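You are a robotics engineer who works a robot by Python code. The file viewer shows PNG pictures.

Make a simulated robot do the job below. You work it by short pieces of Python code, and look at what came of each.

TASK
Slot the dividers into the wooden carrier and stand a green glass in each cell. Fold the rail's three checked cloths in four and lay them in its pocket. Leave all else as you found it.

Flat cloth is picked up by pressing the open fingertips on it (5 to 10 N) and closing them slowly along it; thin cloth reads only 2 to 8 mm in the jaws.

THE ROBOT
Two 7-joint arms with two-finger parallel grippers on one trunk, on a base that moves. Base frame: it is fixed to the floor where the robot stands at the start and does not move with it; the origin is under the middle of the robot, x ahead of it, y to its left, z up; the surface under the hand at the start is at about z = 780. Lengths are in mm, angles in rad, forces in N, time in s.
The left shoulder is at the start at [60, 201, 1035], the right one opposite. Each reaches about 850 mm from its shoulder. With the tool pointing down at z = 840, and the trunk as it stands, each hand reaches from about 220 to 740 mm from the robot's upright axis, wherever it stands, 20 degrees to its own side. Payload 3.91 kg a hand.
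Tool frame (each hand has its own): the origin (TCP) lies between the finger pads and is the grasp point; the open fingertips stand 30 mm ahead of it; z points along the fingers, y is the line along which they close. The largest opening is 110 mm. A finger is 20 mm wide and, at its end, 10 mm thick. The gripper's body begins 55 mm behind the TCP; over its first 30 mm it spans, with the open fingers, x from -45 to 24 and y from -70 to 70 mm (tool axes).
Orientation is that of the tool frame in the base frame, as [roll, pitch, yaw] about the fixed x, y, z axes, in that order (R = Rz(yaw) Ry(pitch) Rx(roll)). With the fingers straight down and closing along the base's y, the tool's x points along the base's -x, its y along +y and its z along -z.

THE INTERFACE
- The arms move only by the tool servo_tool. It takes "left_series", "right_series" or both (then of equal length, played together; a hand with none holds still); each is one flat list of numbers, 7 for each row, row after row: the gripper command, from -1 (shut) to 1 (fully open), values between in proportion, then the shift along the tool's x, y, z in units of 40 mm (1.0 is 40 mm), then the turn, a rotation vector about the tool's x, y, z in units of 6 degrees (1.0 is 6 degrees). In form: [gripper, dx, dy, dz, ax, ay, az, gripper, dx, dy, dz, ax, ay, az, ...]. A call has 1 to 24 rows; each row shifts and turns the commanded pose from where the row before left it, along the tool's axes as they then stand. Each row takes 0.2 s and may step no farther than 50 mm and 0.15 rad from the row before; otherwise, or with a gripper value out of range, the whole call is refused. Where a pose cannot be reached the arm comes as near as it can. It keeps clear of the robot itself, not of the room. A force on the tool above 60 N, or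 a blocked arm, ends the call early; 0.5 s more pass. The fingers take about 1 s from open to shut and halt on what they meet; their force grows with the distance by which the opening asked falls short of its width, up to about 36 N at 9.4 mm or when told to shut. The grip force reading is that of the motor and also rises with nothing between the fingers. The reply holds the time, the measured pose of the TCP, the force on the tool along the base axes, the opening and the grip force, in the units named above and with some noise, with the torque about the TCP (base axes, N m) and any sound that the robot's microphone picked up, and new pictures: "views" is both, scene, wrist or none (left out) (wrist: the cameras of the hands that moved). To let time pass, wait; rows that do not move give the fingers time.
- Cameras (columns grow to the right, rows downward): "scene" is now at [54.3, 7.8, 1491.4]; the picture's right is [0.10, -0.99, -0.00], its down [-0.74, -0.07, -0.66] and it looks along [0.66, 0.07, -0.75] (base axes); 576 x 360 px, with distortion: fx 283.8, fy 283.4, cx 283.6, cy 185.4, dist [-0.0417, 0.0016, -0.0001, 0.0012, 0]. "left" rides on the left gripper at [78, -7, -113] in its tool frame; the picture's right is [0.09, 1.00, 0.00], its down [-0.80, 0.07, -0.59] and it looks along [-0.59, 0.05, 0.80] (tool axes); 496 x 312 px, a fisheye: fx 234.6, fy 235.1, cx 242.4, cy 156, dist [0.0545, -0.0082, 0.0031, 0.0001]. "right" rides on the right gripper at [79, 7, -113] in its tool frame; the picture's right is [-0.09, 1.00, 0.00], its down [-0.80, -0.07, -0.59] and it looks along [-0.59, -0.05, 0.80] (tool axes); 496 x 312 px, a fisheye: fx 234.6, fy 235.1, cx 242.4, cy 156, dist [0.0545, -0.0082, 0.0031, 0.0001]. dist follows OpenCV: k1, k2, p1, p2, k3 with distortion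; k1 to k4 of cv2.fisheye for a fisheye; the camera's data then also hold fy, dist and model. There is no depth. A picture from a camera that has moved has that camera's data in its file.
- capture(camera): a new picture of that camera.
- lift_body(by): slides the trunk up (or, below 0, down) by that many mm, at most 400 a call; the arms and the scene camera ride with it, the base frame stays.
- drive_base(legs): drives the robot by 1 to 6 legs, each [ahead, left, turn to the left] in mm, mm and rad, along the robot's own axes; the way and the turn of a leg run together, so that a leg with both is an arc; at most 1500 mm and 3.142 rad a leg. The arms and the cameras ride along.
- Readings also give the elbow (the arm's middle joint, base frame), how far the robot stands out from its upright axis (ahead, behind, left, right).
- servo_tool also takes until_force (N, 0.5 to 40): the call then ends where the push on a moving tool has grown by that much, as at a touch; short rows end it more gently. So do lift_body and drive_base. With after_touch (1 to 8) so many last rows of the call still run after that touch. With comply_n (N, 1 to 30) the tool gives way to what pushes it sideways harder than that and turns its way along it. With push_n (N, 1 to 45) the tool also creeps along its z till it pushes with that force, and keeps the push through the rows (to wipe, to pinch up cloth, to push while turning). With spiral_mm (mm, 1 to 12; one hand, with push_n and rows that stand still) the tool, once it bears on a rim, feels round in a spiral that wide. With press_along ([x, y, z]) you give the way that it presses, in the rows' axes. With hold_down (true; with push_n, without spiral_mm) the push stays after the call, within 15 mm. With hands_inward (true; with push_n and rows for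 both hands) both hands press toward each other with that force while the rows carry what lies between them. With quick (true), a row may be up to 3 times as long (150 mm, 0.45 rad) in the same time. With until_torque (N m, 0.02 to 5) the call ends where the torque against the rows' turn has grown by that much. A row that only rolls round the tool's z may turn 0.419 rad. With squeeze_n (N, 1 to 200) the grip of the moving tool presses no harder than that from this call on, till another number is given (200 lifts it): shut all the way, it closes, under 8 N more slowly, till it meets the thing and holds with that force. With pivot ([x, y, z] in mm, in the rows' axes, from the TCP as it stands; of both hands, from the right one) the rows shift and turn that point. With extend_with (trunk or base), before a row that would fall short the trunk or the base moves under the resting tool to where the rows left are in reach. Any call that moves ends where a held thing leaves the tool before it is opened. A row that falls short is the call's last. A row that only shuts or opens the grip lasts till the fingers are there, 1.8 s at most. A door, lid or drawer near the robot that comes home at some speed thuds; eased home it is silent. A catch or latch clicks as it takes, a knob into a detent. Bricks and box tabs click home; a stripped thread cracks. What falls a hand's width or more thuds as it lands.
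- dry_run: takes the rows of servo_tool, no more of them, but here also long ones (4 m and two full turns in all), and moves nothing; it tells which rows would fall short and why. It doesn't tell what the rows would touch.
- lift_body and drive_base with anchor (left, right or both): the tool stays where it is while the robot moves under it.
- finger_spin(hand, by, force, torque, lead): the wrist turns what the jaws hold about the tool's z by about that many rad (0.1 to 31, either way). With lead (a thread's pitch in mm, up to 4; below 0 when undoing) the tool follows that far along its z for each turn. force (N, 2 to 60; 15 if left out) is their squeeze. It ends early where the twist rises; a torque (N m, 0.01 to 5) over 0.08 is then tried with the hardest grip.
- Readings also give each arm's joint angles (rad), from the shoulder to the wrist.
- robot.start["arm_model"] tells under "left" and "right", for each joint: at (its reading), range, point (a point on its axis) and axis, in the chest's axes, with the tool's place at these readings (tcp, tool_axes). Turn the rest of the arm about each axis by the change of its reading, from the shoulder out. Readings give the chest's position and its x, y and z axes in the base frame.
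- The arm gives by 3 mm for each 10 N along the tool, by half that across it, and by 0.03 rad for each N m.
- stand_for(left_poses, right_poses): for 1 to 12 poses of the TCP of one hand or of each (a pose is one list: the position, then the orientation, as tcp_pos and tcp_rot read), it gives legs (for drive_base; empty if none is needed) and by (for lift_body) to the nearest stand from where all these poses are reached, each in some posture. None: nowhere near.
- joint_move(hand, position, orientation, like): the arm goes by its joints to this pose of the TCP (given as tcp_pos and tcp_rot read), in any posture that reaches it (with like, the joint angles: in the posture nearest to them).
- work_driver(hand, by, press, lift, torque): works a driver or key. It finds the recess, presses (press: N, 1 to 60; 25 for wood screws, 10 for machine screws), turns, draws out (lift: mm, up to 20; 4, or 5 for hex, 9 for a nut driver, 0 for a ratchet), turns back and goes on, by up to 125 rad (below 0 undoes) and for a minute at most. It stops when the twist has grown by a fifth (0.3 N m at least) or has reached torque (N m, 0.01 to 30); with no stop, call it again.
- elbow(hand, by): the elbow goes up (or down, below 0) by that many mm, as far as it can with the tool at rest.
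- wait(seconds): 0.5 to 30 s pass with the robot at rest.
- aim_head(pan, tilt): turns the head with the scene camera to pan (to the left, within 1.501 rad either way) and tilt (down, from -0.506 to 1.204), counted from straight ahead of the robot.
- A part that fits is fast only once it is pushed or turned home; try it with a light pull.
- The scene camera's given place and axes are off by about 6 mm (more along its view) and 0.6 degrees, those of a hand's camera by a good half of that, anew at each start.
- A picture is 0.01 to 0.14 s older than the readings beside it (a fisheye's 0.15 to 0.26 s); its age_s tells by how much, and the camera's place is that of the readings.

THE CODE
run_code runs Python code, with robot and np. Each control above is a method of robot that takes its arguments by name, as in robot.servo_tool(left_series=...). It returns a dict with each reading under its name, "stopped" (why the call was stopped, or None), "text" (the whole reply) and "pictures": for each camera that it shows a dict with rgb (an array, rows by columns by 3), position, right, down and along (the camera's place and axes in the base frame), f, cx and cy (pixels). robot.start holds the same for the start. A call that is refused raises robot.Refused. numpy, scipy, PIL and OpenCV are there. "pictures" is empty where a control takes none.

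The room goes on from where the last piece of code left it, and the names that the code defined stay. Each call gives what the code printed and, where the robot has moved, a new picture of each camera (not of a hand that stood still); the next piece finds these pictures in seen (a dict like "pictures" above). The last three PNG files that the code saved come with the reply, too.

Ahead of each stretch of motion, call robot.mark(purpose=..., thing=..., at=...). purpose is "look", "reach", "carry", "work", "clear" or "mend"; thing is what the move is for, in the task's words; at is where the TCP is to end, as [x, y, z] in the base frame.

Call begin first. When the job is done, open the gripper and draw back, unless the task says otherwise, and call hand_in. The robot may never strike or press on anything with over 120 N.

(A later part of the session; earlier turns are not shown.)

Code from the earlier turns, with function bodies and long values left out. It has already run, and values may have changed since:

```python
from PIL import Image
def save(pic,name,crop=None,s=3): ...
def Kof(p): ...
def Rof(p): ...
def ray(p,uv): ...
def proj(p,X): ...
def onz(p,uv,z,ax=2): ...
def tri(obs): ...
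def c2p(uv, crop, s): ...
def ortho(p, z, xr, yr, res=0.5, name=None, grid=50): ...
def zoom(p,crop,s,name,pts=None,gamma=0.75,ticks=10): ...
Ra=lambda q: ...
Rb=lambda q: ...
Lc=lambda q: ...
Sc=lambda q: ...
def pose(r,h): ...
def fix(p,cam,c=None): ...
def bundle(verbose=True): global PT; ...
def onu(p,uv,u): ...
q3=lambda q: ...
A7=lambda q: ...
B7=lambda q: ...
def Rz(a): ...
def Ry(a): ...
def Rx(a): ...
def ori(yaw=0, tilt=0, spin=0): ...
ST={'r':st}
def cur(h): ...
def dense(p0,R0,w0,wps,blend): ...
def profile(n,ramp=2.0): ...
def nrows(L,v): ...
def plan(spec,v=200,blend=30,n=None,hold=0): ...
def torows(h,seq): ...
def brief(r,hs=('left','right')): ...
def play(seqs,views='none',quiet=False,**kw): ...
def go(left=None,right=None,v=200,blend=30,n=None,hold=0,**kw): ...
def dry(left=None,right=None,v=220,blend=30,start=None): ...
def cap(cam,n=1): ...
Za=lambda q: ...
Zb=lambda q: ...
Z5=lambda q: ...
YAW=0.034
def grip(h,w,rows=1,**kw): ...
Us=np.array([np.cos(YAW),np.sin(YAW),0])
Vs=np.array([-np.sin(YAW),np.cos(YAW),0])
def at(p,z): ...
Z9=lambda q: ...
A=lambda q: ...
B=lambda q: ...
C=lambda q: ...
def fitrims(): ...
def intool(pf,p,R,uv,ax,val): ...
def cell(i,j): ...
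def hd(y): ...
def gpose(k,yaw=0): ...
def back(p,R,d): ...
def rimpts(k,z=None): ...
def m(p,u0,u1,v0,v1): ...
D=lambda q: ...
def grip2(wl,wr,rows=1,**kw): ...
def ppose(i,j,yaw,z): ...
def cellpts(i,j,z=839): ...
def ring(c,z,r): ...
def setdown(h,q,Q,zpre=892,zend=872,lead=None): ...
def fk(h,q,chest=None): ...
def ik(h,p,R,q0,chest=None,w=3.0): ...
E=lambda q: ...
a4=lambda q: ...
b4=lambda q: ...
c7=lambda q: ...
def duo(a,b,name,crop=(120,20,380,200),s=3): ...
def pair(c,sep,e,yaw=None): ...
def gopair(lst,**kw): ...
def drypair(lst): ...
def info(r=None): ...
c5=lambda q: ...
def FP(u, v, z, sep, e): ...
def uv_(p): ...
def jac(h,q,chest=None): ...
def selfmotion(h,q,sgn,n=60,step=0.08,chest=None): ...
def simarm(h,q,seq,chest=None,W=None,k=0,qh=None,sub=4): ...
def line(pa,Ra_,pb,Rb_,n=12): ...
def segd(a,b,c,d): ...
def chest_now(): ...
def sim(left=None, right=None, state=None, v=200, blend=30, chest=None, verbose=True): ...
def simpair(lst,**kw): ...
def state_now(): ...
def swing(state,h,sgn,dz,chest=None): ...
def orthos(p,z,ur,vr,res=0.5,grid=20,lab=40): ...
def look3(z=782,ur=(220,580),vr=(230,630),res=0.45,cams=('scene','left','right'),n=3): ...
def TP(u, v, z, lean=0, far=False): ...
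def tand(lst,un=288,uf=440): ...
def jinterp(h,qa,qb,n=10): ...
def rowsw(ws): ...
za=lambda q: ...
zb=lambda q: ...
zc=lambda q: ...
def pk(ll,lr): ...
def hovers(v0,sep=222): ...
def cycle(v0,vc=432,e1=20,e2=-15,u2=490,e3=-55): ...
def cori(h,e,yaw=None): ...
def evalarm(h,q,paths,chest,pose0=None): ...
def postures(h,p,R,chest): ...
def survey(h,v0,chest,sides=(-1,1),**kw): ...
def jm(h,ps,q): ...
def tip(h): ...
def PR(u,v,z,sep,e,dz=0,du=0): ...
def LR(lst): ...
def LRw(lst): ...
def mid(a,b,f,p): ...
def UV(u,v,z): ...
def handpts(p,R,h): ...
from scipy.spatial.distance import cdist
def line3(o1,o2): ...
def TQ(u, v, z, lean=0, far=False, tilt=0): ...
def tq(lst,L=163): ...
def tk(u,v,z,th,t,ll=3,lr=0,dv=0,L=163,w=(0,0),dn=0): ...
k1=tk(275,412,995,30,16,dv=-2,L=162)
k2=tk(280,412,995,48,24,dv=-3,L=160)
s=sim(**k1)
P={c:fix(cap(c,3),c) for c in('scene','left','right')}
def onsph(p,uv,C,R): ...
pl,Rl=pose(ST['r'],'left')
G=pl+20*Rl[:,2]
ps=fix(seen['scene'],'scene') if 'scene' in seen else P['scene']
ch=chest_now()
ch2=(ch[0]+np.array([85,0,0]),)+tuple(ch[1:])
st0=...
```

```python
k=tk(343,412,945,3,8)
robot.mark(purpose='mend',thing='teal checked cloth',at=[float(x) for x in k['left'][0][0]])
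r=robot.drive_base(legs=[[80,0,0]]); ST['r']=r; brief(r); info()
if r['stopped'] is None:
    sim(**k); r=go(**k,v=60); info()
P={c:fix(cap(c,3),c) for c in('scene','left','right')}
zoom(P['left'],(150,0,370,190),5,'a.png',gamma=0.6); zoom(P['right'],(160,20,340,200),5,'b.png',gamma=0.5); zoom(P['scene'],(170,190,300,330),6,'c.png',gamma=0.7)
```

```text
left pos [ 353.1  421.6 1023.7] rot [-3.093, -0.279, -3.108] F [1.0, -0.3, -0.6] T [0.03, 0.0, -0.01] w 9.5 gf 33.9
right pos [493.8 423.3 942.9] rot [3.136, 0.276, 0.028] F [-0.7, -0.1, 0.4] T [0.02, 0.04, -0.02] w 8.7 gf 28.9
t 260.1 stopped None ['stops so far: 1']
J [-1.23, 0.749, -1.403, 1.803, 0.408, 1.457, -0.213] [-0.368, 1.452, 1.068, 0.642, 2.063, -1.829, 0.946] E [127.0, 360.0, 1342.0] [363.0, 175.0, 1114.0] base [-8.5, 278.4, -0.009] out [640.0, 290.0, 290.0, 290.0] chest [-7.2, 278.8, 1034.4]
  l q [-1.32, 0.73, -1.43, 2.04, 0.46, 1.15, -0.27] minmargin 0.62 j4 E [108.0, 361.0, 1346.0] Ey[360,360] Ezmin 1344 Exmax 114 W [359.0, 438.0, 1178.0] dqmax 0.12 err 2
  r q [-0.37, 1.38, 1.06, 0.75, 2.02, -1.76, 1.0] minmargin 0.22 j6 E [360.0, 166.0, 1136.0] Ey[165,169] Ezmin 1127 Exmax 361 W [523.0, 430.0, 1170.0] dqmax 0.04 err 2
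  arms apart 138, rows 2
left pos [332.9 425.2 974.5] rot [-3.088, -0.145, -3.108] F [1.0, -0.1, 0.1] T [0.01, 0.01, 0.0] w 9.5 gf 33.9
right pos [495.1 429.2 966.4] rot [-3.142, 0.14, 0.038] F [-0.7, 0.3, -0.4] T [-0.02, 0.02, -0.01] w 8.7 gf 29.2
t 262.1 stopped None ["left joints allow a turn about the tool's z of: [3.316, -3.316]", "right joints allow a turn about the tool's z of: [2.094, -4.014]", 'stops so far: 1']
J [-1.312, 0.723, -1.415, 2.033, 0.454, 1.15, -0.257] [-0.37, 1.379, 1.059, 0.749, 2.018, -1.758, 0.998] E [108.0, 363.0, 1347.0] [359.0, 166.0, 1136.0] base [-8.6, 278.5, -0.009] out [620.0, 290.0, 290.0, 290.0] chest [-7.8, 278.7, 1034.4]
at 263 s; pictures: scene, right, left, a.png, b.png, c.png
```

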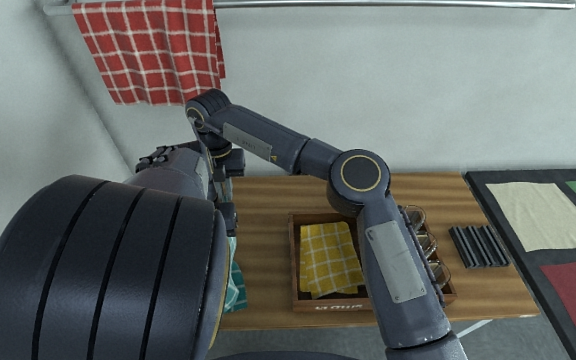

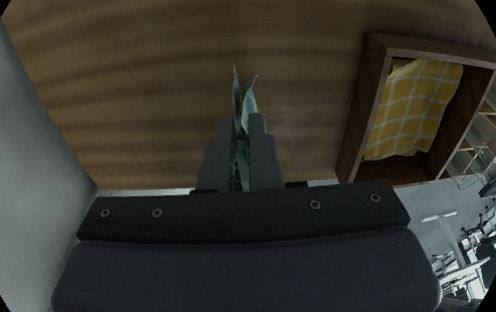

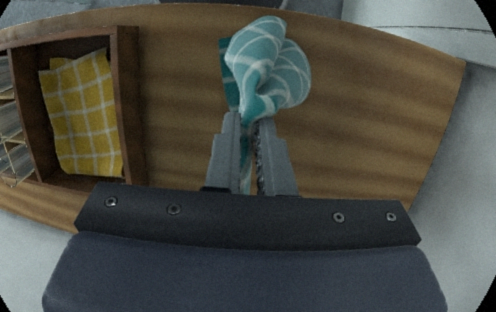

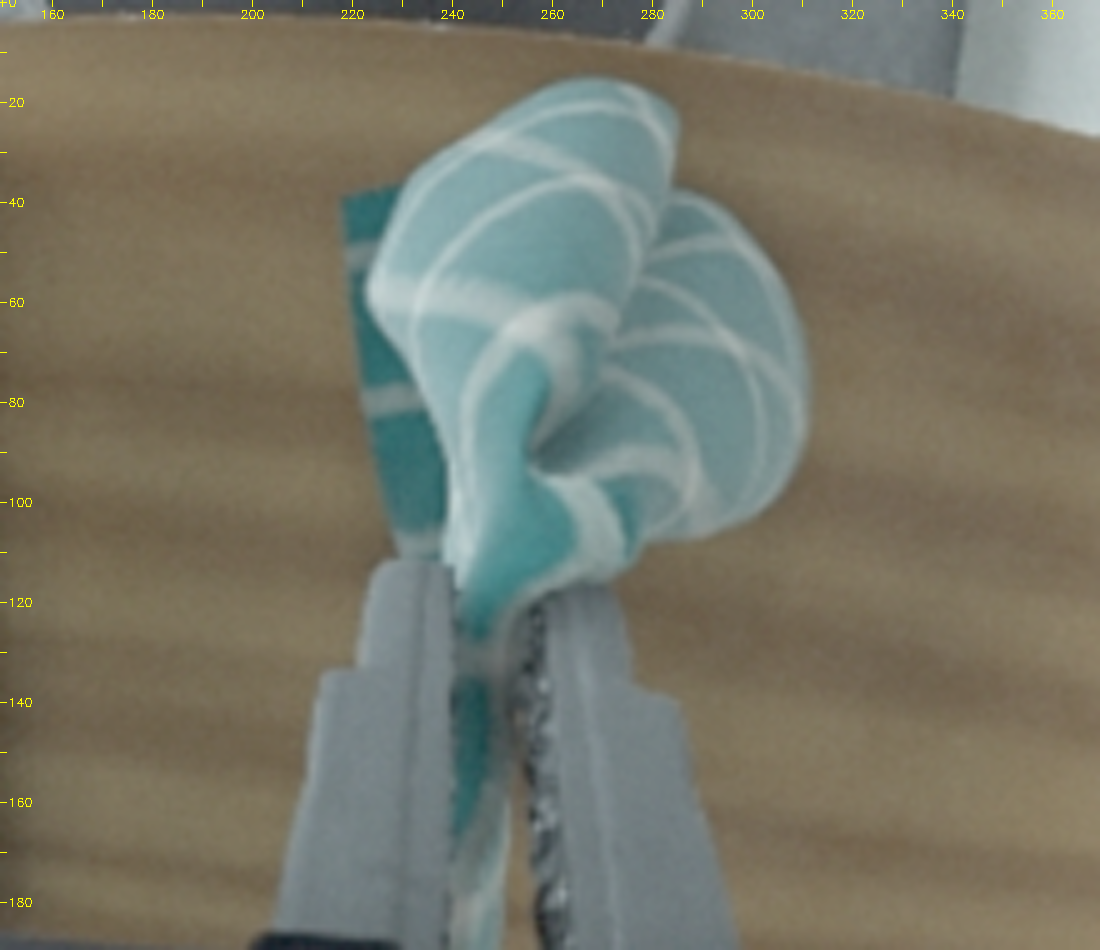

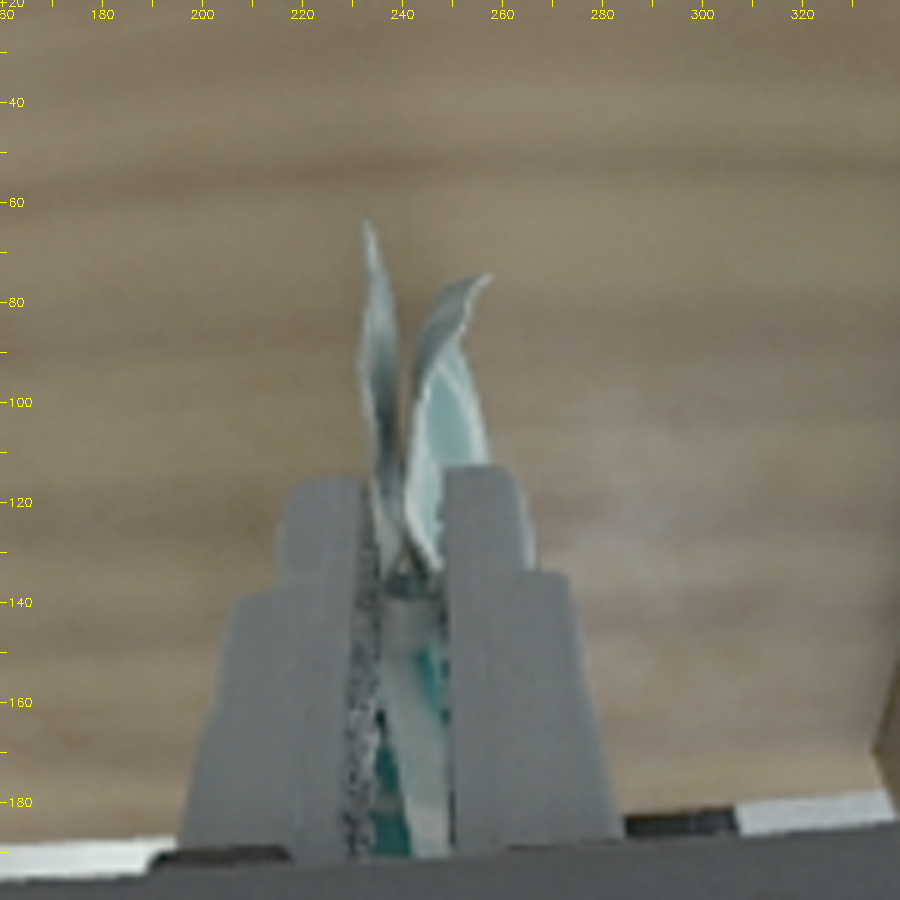

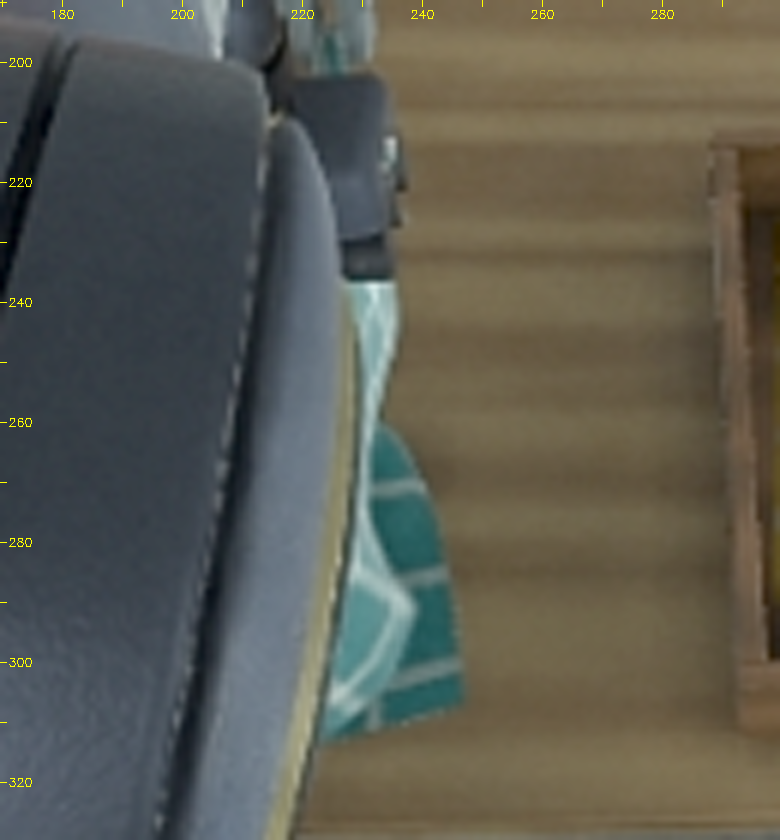

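```python
k=tk(305,412,850,-26,2,ll=2,L=161,dv=0)
sim(**k); print(int(cdist(handpts(*k['left'][0][:2],'left'),handpts(*k['right'][0][:2],'right')).min())); d=dry(**k)
if 'every row' in d['text']:
    robot.mark(purpose='mend',thing='teal checked cloth',at=[float(x) for x in k['left'][0][0]])
    r=go(**k,v=55); info()
P={c:fix(cap(c,3),c) for c in('scene','left','right')}
zoom(P['left'],(110,0,400,200),4,'a.png',gamma=0.6); zoom(P['right'],(130,10,370,200),4,'b.png',gamma=0.5); zoom(P['scene'],(170,190,300,330),6,'c.png',gamma=0.7)
```

```text
l q [-1.22, 0.77, -1.2, 2.34, 0.67, 0.67, -0.41] minmargin 0.32 j4 E [131.0, 356.0, 1339.0] Ey[355,361] Ezmin 1338 Exmax 131 W [297.0, 431.0, 1085.0] dqmax 0.15 err 2
  r q [-0.27, 1.29, 1.07, 1.18, 1.99, -1.59, 1.28] minmargin 0.27 j6 E [362.0, 126.0, 1154.0] Ey[125,158] Ezmin 1138 Exmax 362 W [442.0, 428.0, 1156.0] dqmax 0.14 err 2
  arms apart 141, rows 5
53
every row is in reach
left pos [292.1 423.4 880.8] rot [-3.108, -0.031, -3.105] F [1.9, 0.1, 1.2] T [-0.01, -0.01, 0.0] w 9.5 gf 33.4
right pos [436.4 426.7 949.6] rot [3.14, 0.038, 0.031] F [-1.3, 0.1, -1.3] T [-0.01, 0.05, 0.0] w 8.7 gf 29.1
t 266.0 stopped None ["left joints allow a turn about the tool's z of: [4.363, -3.84]", "right joints allow a turn about the tool's z of: [2.094, -2.967]", 'stops so far: 1']
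J [-1.232, 0.773, -1.215, 2.339, 0.684, 0.672, -0.422] [-0.276, 1.286, 1.061, 1.18, 1.995, -1.588, 1.279] E [128.9, 353.0, 1338.0] [361.0, 125.0, 1154.0] base [-8.6, 278.5, -0.009] out [550.0, 290.0, 290.0, 290.0] chest [-8.0, 278.7, 1034.5]
at 268 s; pictures: scene, right, left, a.png, b.png, c.png
```

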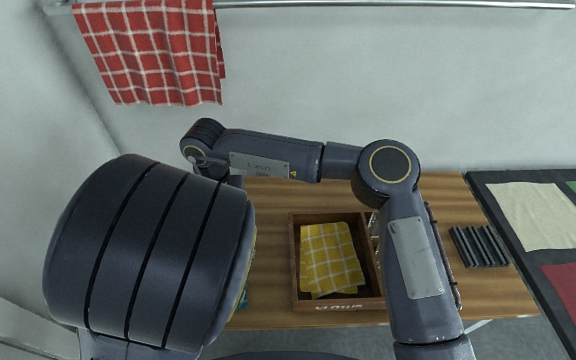

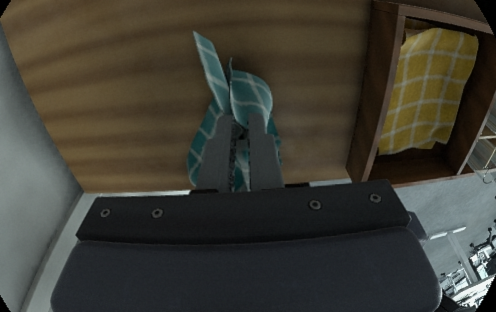

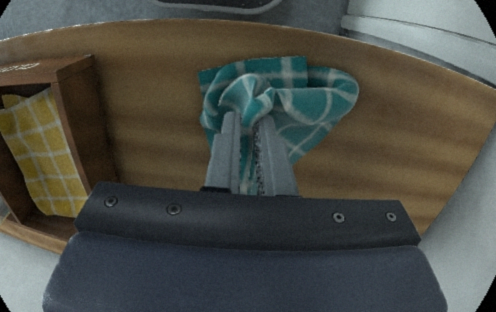

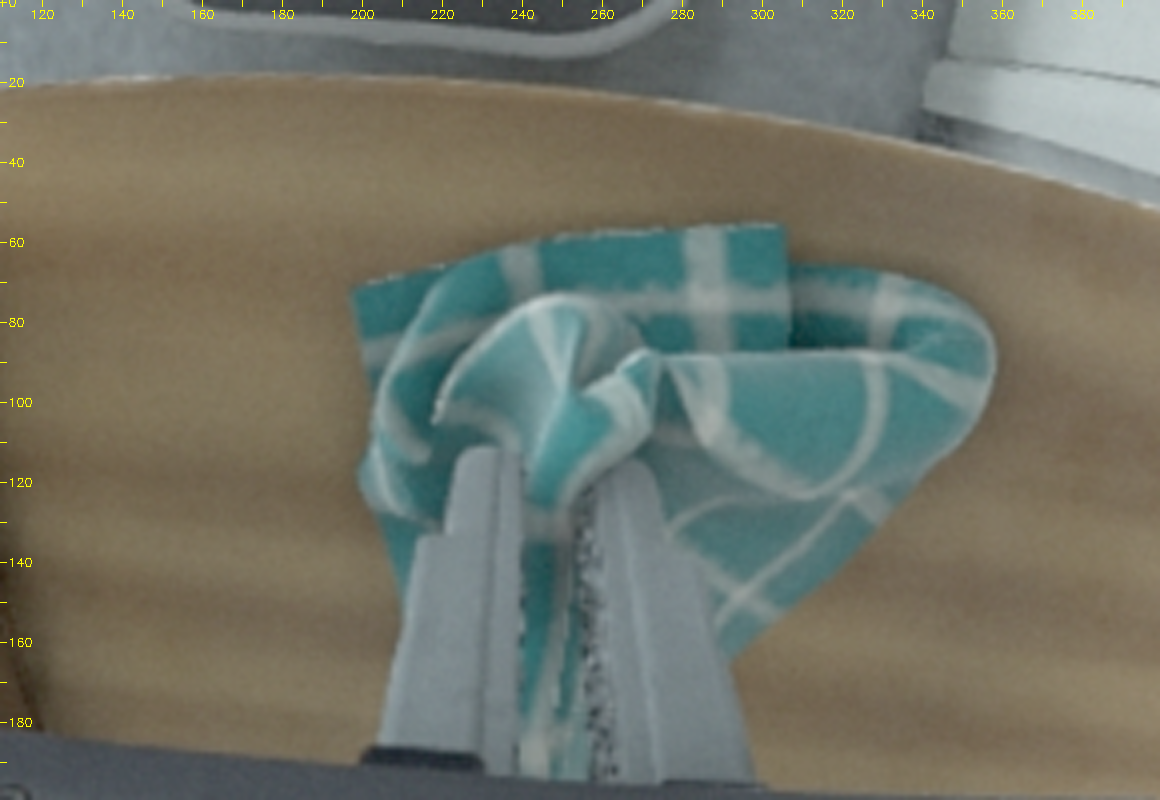

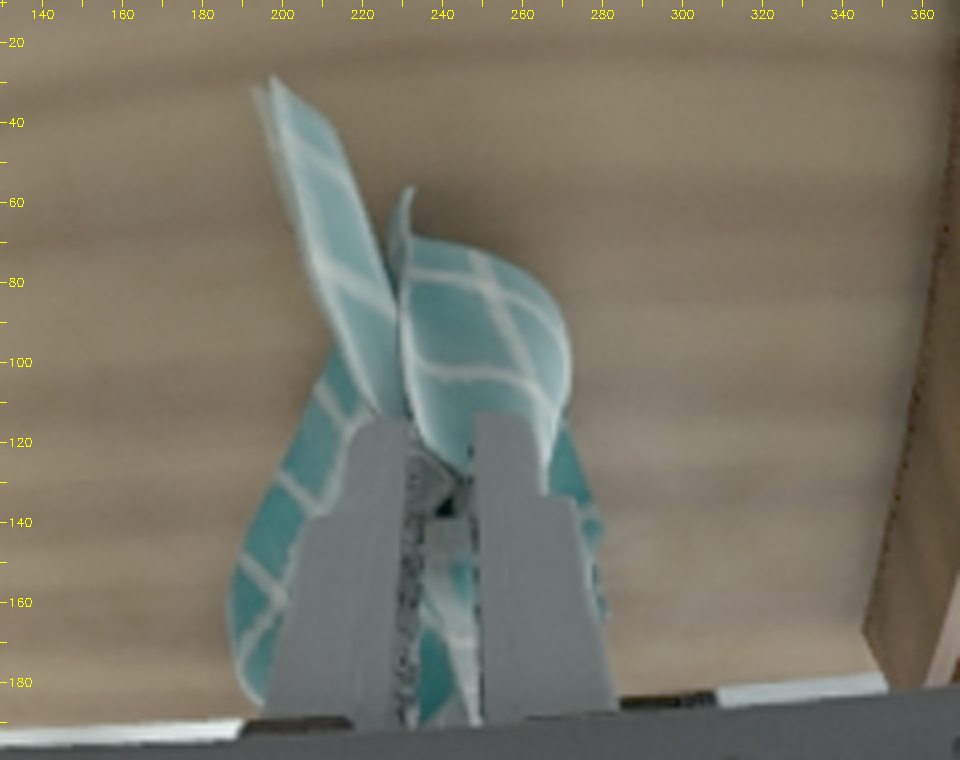

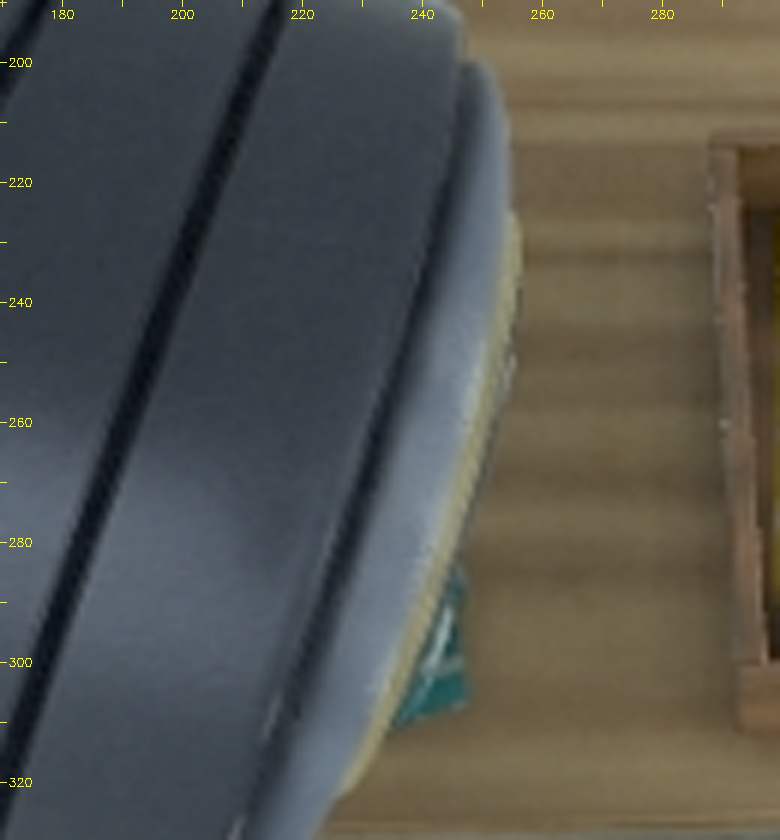

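```python
pr_,Rr=pose(ST['r'],'right'); H=pr_+18*Rr[:,2]+7*Us; print('H',np.round(uv_(H)),'cam',np.round(uv_(P['right']['position'])))
for nm,a in [('Lcorner',(197,29)),('L first stripe',(212,47)),('L 2nd',(210,77)),('Rcorner',(232,57)),('R 2',(231,78)),('R3',(231,102))]:
    print(nm,[np.round(uv_(onz(P['right'],a,z))).tolist() for z in (790,810,830,850)],[round(float(np.linalg.norm(onz(P['right'],a,z)-H))) for z in (790,810,830,850)])
zoom(P['right'],(180,15,290,150),8,'a.png',gamma=0.6)
```

```text
H [457. 412. 932.] cam [ 534.  403. 1060.]
Lcorner [[502.0, 456.0, 790.0], [504.0, 452.0, 810.0], [507.0, 448.0, 830.0], [509.0, 444.0, 850.0]] [155, 137, 119, 102]
L first stripe [[479.0, 442.0, 790.0], [483.0, 439.0, 810.0], [487.0, 437.0, 830.0], [491.0, 434.0, 850.0]] [147, 127, 109, 91]
L 2nd [[443.0, 450.0, 790.0], [450.0, 447.0, 810.0], [457.0, 443.0, 830.0], [463.0, 440.0, 850.0]] [147, 127, 106, 87]
Rcorner [[465.0, 421.0, 790.0], [470.0, 420.0, 810.0], [475.0, 419.0, 830.0], [480.0, 417.0, 850.0]] [142, 123, 103, 85]
R 2 [[439.0, 425.0, 790.0], [446.0, 424.0, 810.0], [453.0, 422.0, 830.0], [460.0, 420.0, 850.0]] [143, 123, 102, 82]
R3 [[408.0, 429.0, 790.0], [417.0, 427.0, 810.0], [426.0, 425.0, 830.0], [436.0, 423.0, 850.0]] [151, 129, 107, 85]
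at 268 s; pictures: a.png
```

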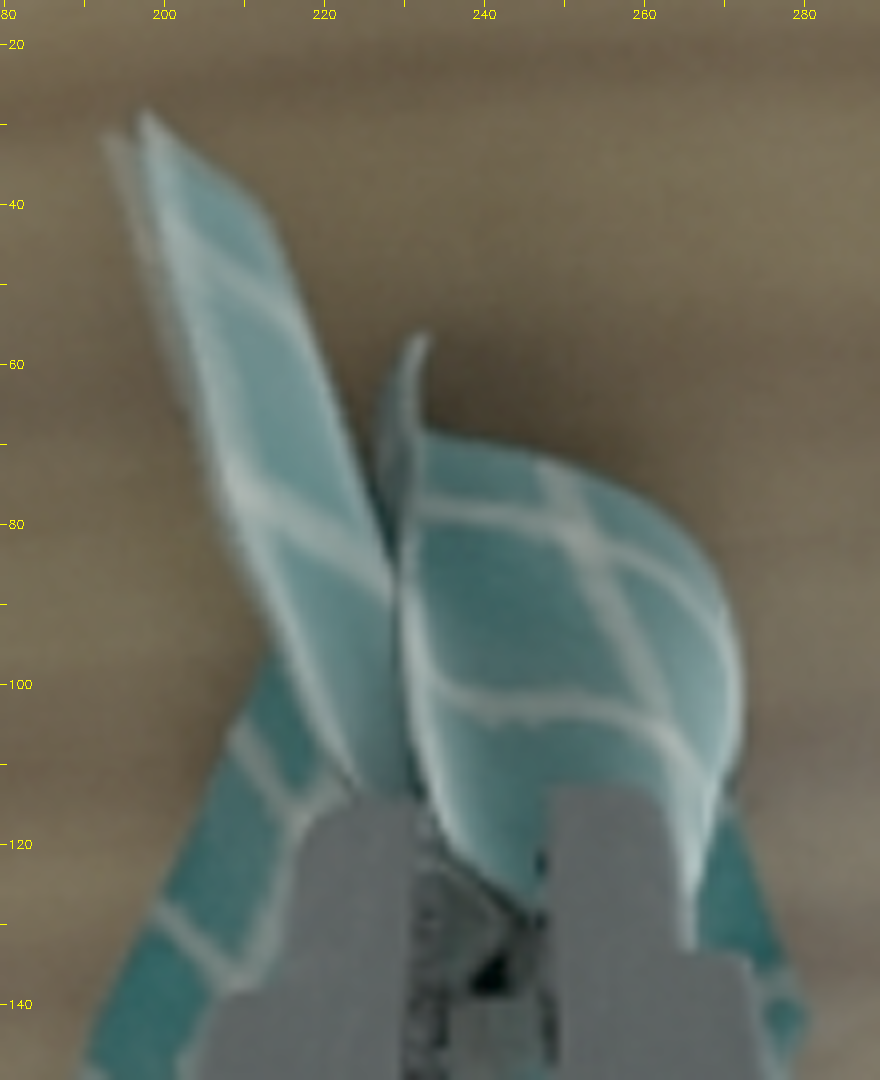

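```python
k=dict(right=[TQ(458,428,888,0,True,2)+(0,)])
robot.mark(purpose='mend',thing='teal checked cloth',at=[float(x) for x in k['right'][0][0]])
r=go(**k,v=45)
P={c:fix(cap(c,2),c) for c in('left','right')}
zoom(P['left'],(110,0,400,200),4,'a.png',gamma=0.6); zoom(P['right'],(110,0,370,200),4,'b.png',gamma=0.5)
```

```text
right pos [444.8 443.3 918.8] rot [3.14, 0.031, 0.03] F [-0.1, -0.1, 0.1] T [0.02, 0.01, -0.01] w 8.7 gf 28.7
t 269.3 stopped None ["right joints allow a turn about the tool's z of: [2.094, -4.189]", 'stops so far: 1']
at 269 s; pictures: scene, right, a.png, b.png
```

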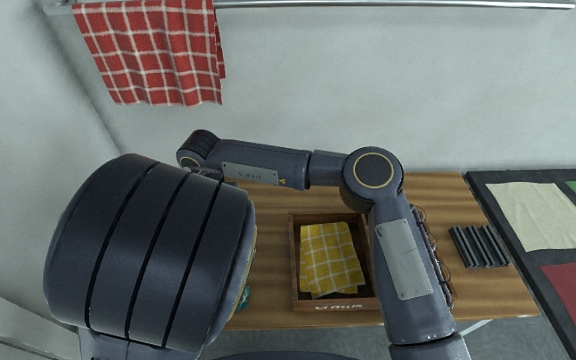

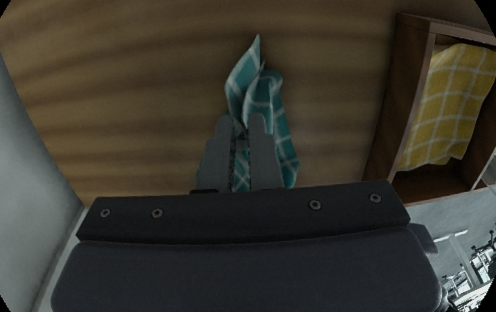

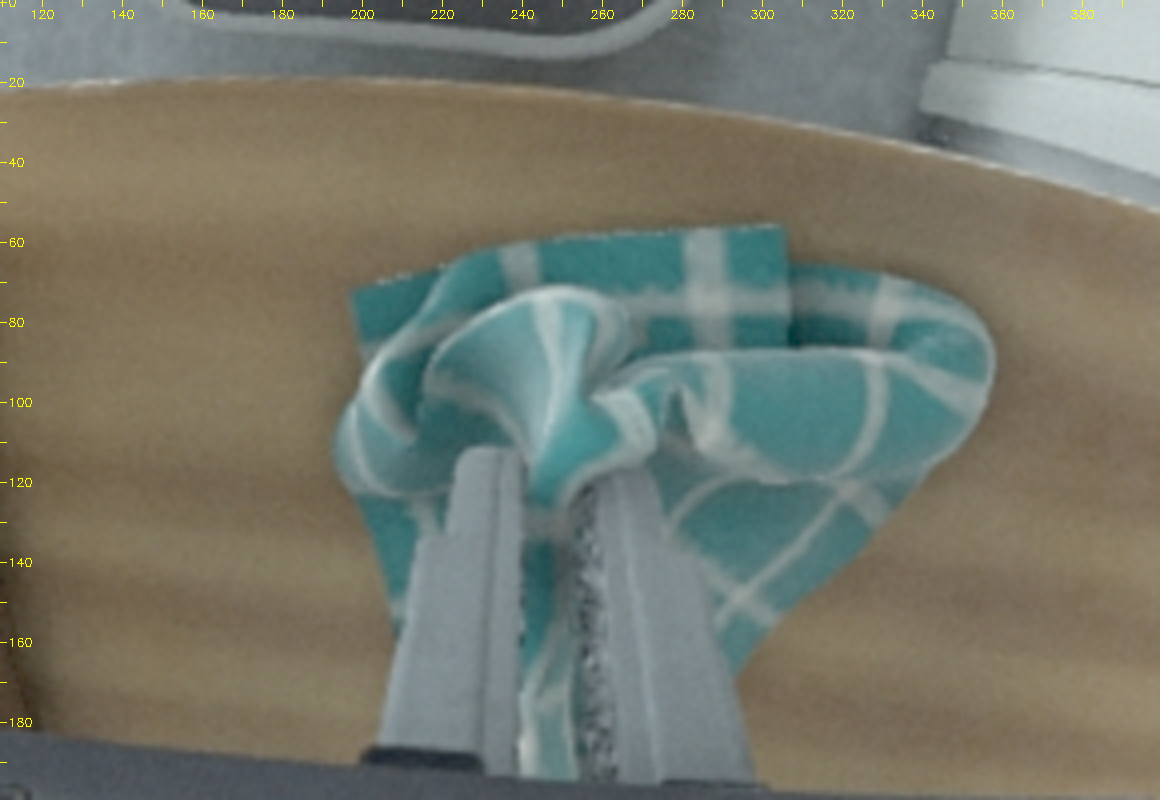

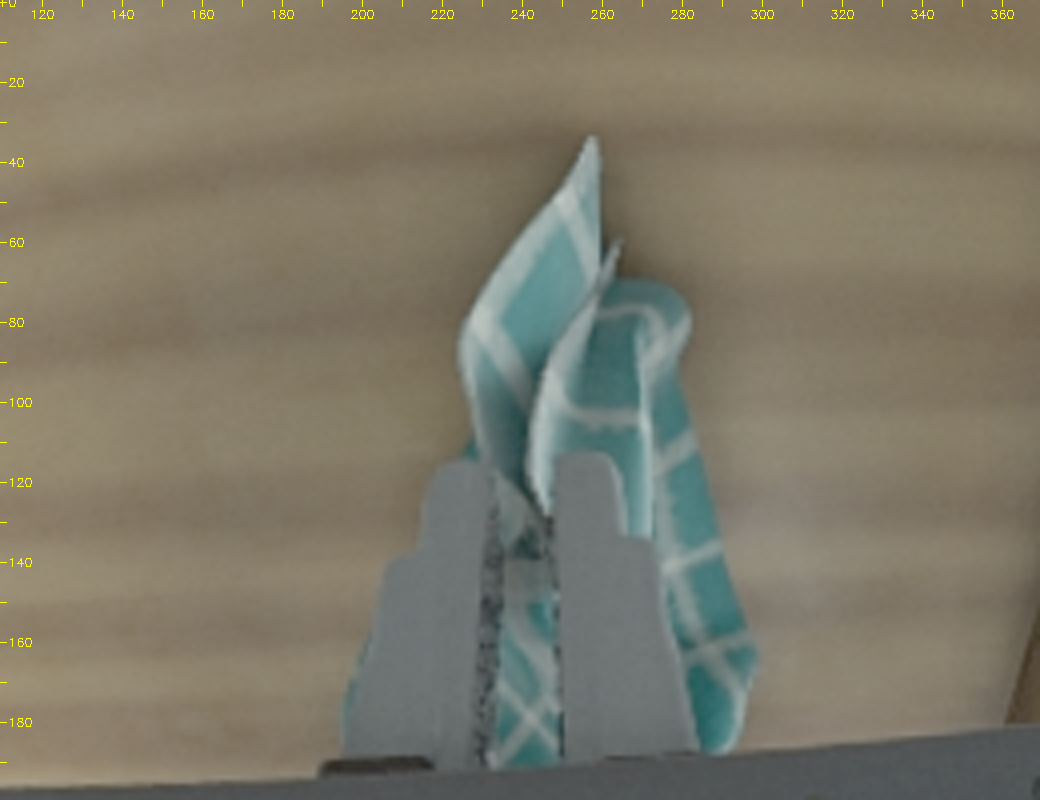

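```python
k=dict(right=[TQ(457,400,893,0,True,2)+(0,),TQ(454,378,880,0,True,2)+(0,)])
robot.mark(purpose='mend',thing='teal checked cloth',at=[float(x) for x in k['right'][-1][0]])
r=go(**k,v=45,blend=10)
P={c:fix(cap(c,2),c) for c in('left','right')}
zoom(P['left'],(110,0,400,200),4,'a.png',gamma=0.6); zoom(P['right'],(110,0,370,200),4,'b.png',gamma=0.5)
```

```text
right pos [441.4 393.2 909.7] rot [3.14, 0.031, 0.038] F [0.1, -0.1, -0.1] T [0.02, 0.04, -0.02] w 8.7 gf 29.2
t 271.3 stopped None ["right joints allow a turn about the tool's z of: [2.094, -4.189]", 'stops so far: 1']
at 271 s; pictures: scene, right, a.png, b.png
```

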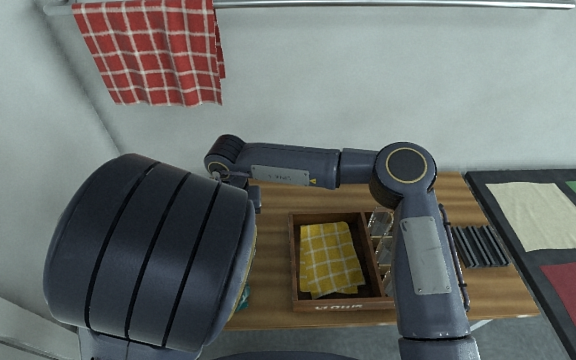

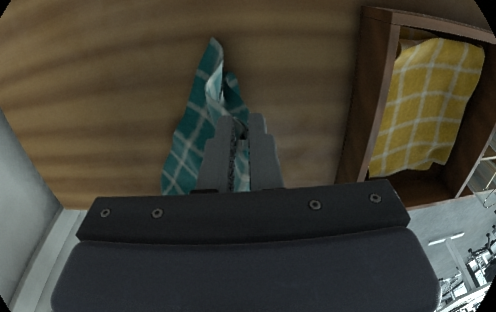

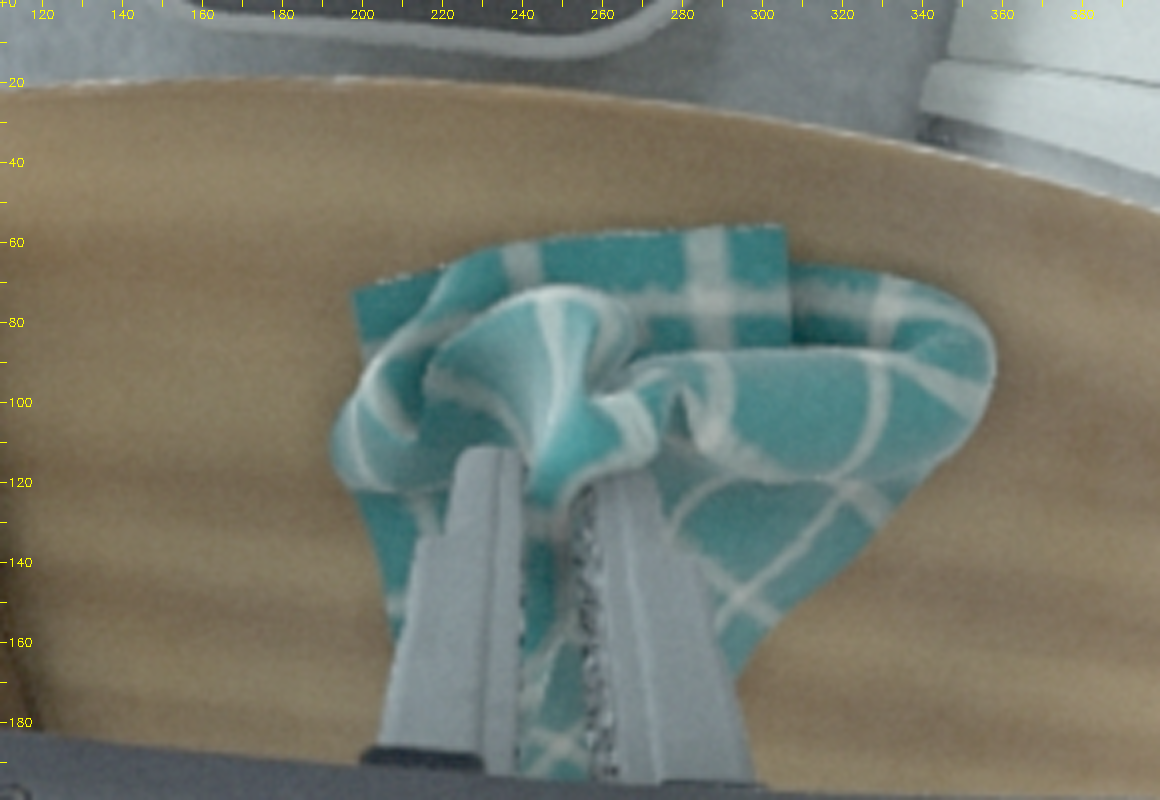

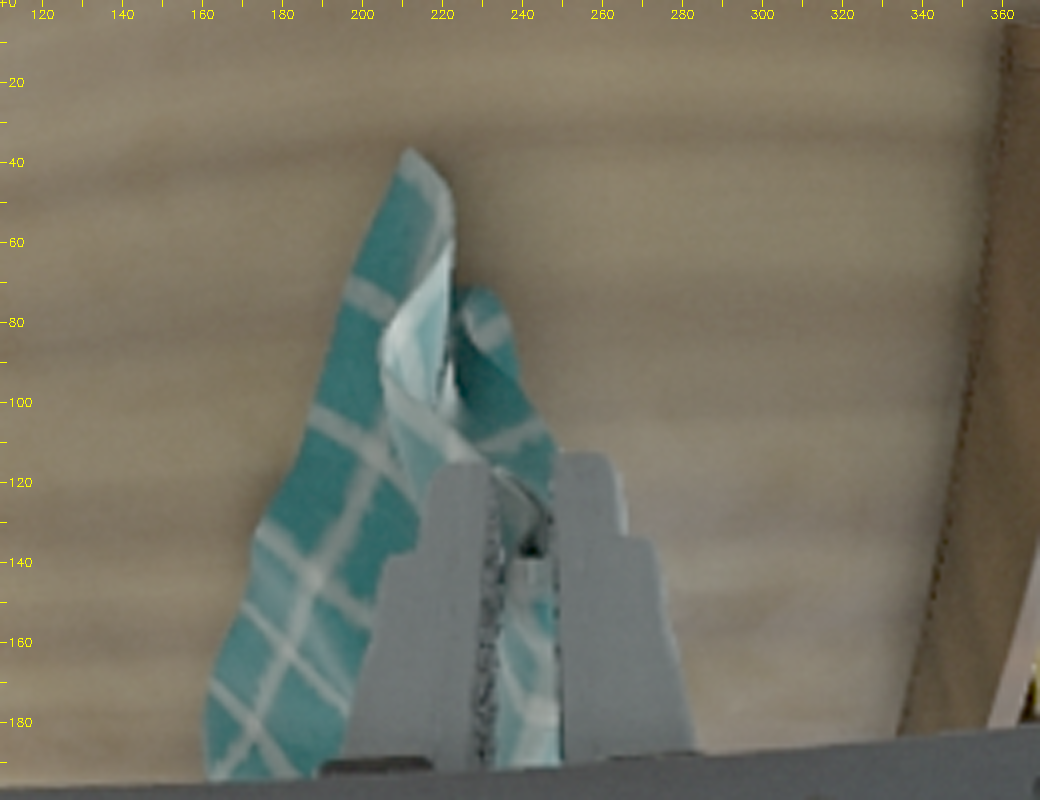

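```python
k=dict(left=[TQ(305,385,835,2,False,0)+(0,)],right=[TQ(443,305,838,-4,True,2)+(0,)])
sim(**k); print(int(cdist(handpts(*k['left'][0][:2],'left'),handpts(*k['right'][0][:2],'right')).min()))
robot.mark(purpose='mend',thing='teal checked cloth',at=[float(x) for x in k['right'][-1][0]])
r=go(**k,v=60); info()
P={c:fix(cap(c,2),c) for c in('left','right')}
zoom(P['left'],(110,0,400,200),4,'a.png',gamma=0.6); zoom(P['right'],(60,0,320,200),4,'b.png',gamma=0.5)
Image.fromarray(orthos(P['right'],782,(340,540),(280,520),0.25)).save('c.png')
```

```text
l q [-1.24, 0.82, -1.1, 2.35, 0.79, 0.59, -0.4] minmargin 0.31 j4 E [132.0, 340.0, 1331.0] Ey[339,350] Ezmin 1331 Exmax 131 W [290.0, 404.0, 1070.0] dqmax 0.04 err 2
  r q [0.1, 1.23, 1.03, 1.6, 1.91, -1.33, 1.28] minmargin 0.55 j6 E [366.0, 6.0, 1130.0] Ey[6,76] Ezmin 1129 Exmax 370 W [439.0, 304.0, 1073.0] dqmax 0.12 err 2
  arms apart 153, rows 4
53
left pos [292.4 395.2 864.8] rot [-3.108, 0.005, -3.11] F [2.4, -1.7, 0.2] T [-0.03, -0.01, -0.04] w 9.2 gf 33.3
right pos [433.1 317.8 867.8] rot [-3.065, 0.042, 0.038] F [-2.0, 1.6, -0.2] T [0.06, 0.06, -0.06] w 8.7 gf 29.3
t 273.6 stopped None ["left joints allow a turn about the tool's z of: [4.363, -3.84]", "right joints allow a turn about the tool's z of: [2.269, -4.189]", 'stops so far: 1']
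J [-1.236, 0.817, -1.093, 2.346, 0.782, 0.581, -0.396] [0.108, 1.236, 1.035, 1.599, 1.909, -1.333, 1.278] E [131.0, 340.0, 1332.0] [366.0, 5.0, 1127.0] base [-8.6, 278.5, -0.009] out [550.0, 290.0, 290.0, 340.0] chest [-8.0, 278.0, 1034.7]
at 274 s; pictures: scene, right, left, a.png, b.png, c.png
```

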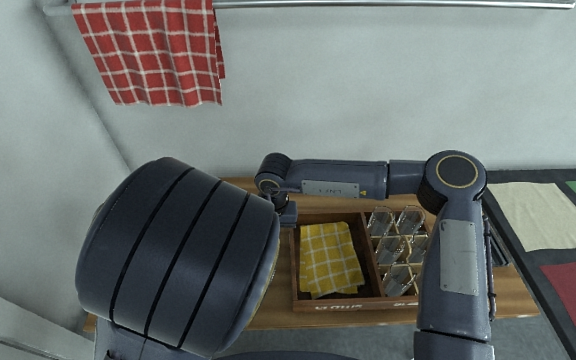

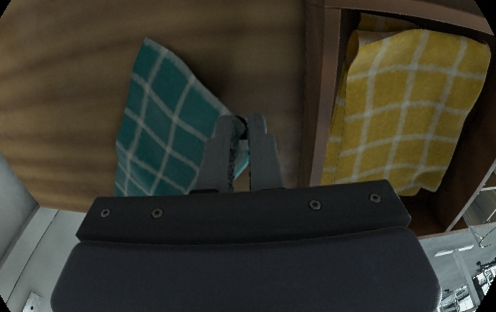

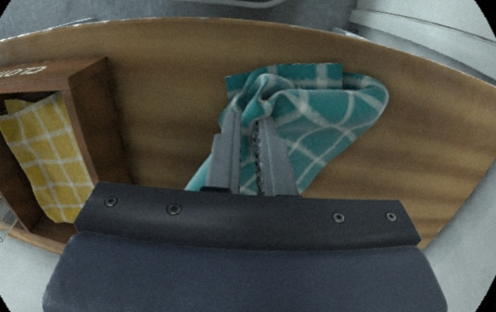

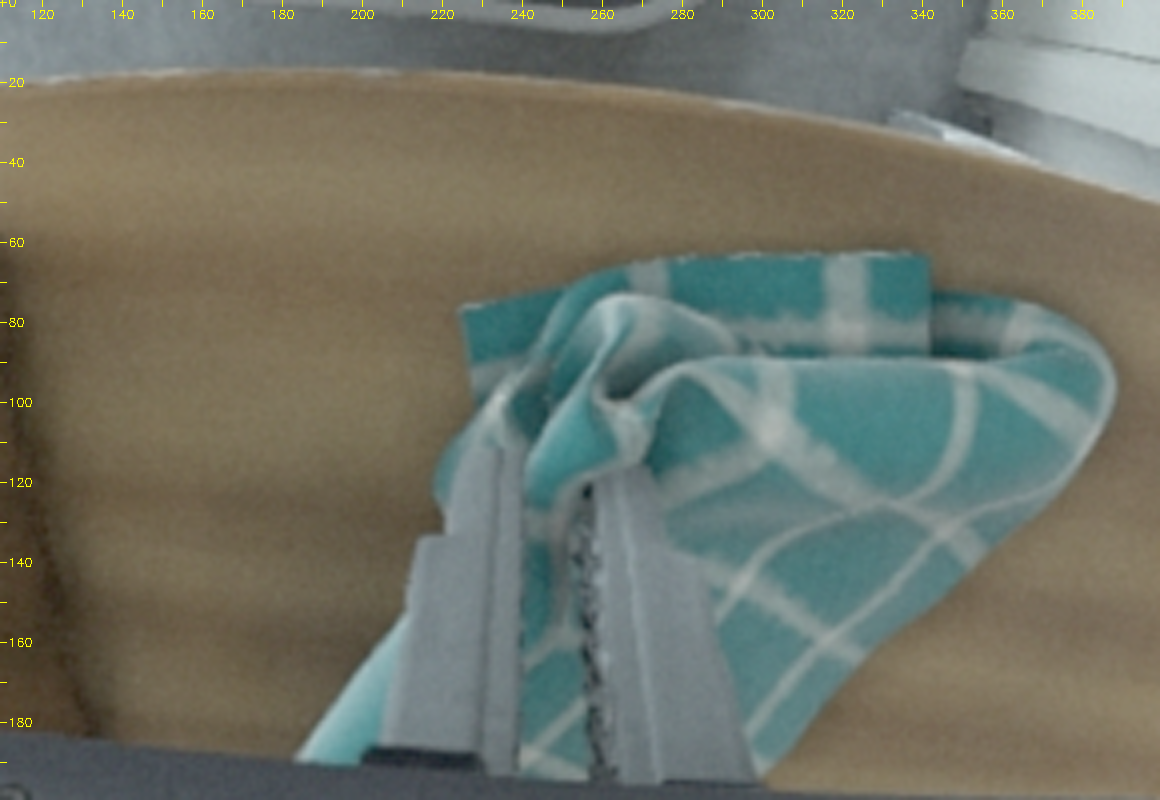

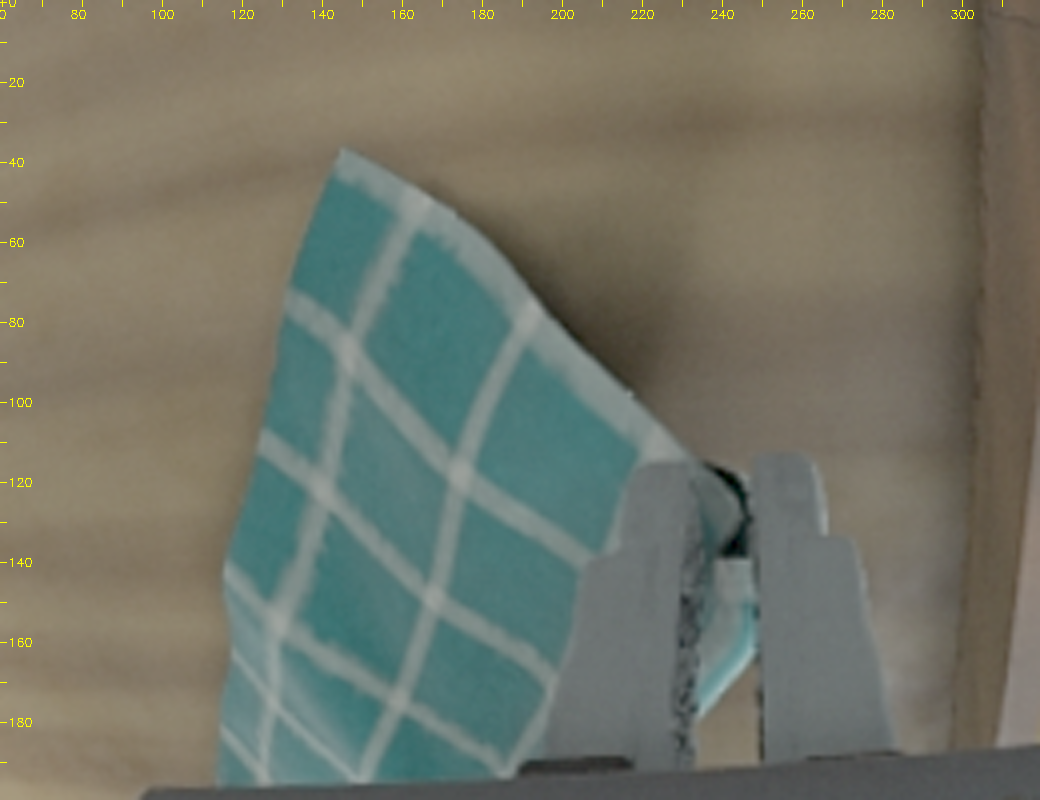

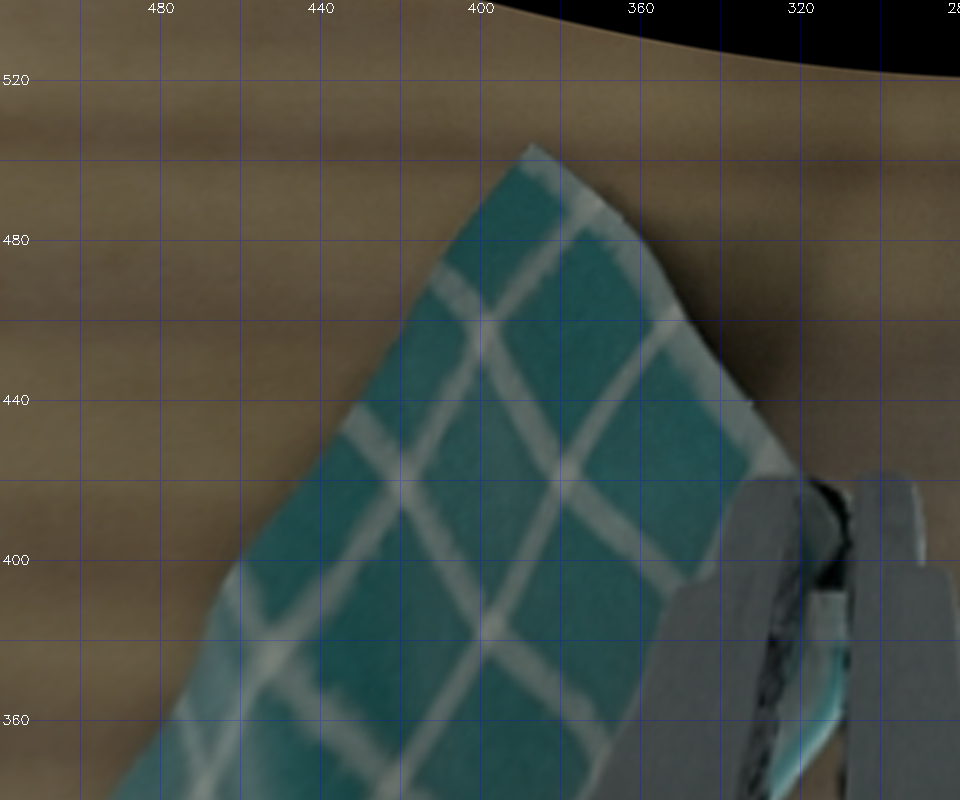

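```python
def CP(h,u,v,z,yaw=0,lean=0,e=-90): # fingertip point, closing along u turned by yaw (deg); lean>0: body leans to the left of that line
    y=YAW+np.radians(yaw); R=Rz(y)@Rx(-np.radians(lean))@Rz(-y)@cori(h,e,y); return (UV(u,v,z)-30*R[:,2],R)
def hull(p,R):
    pts=[]
    for x in np.linspace(-45,24,5):
        for y in np.linspace(-70,70,9):
            for z in (-55,-70,-85,-105,-125): pts.append([x,y,z])
    for z in np.linspace(-130,-250,7):
        for a in np.linspace(0,2*np.pi,12,endpoint=False): pts.append([48*np.cos(a),48*np.sin(a),z])
    for x in (55,78,100):
        for y in (-25,0,25):
            for z in (-100,-125,-150): pts.append([x,y,z])
    for y in (-32,32):
        for x in (-10,10):
            for z in (30,10,-10,-30,-50): pts.append([x,y,z])
    return p+np.array(pts)@R.T
def clr(a,b): return int(cdist(hull(a[0],a[1]),hull(b[0],b[1])).min())
for ll in (0,8,14):
    for lr in (-20,-30,-38):
        print(ll,lr,clr(CP('left',470,393,786,-41,ll),TQ(443,305,838,lr,True,0)),end=' | ')
    print()
tl=CP('left',470,393,815,-41,8); tr=TQ(443,305,838,-32,True,0)
Rl=cur('left')[1]
Lw=[TQ(305,390,875,2,False,0)+(40,),mid(Rl,tl[1],0.5,UV(360,480,915))+(40,),CP('left',470,430,860,-41,8)+(40,),tl+(40,)]
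s=sim(left=Lw,right=[tr+(0,)]); dry(left=Lw,right=[tr+(0,)])
sq=plan(dict(left=Lw,right=[tr+(0,)]),200,30); print([clr(a,b) for a,b in zip(sq['left'],sq['right'])])
H_=hull(*tr); print('right hand lowest over carrier',min(p[2] for p in H_ if p@Vs<260))
```

```text
0 -20 5 | 0 -30 14 | 0 -38 20 | 
8 -20 18 | 8 -30 31 | 8 -38 32 | 
14 -20 32 | 14 -30 41 | 14 -38 42 | 
  l q [-0.46, 0.83, -0.5, 1.71, 0.18, 0.79, -2.28] minmargin 0.31 j4 E [275.0, 453.0, 1287.0] Ey[342,477] Ezmin 1286 Exmax 275 W [476.0, 435.0, 1048.0] dqmax 0.12 err 1
  r q [0.49, 1.3, 1.19, 1.8, 1.88, -0.96, 1.13] minmargin 0.68 j6 E [337.0, -99.0, 1067.0] Ey[-98,2] Ezmin 1067 Exmax 366 W [435.0, 196.0, 1038.0] dqmax 0.02 err 2
  arms apart 146, rows 24
every row is in reach
[51, 51, 50, 51, 53, 57, 63, 70, 78, 88, 98, 101, 97, 93, 90, 81, 72, 64, 58, 54, 49, 41, 33, 32]
right hand lowest over carrier 854.9645073907946
at 274 s; pictures: scene
```

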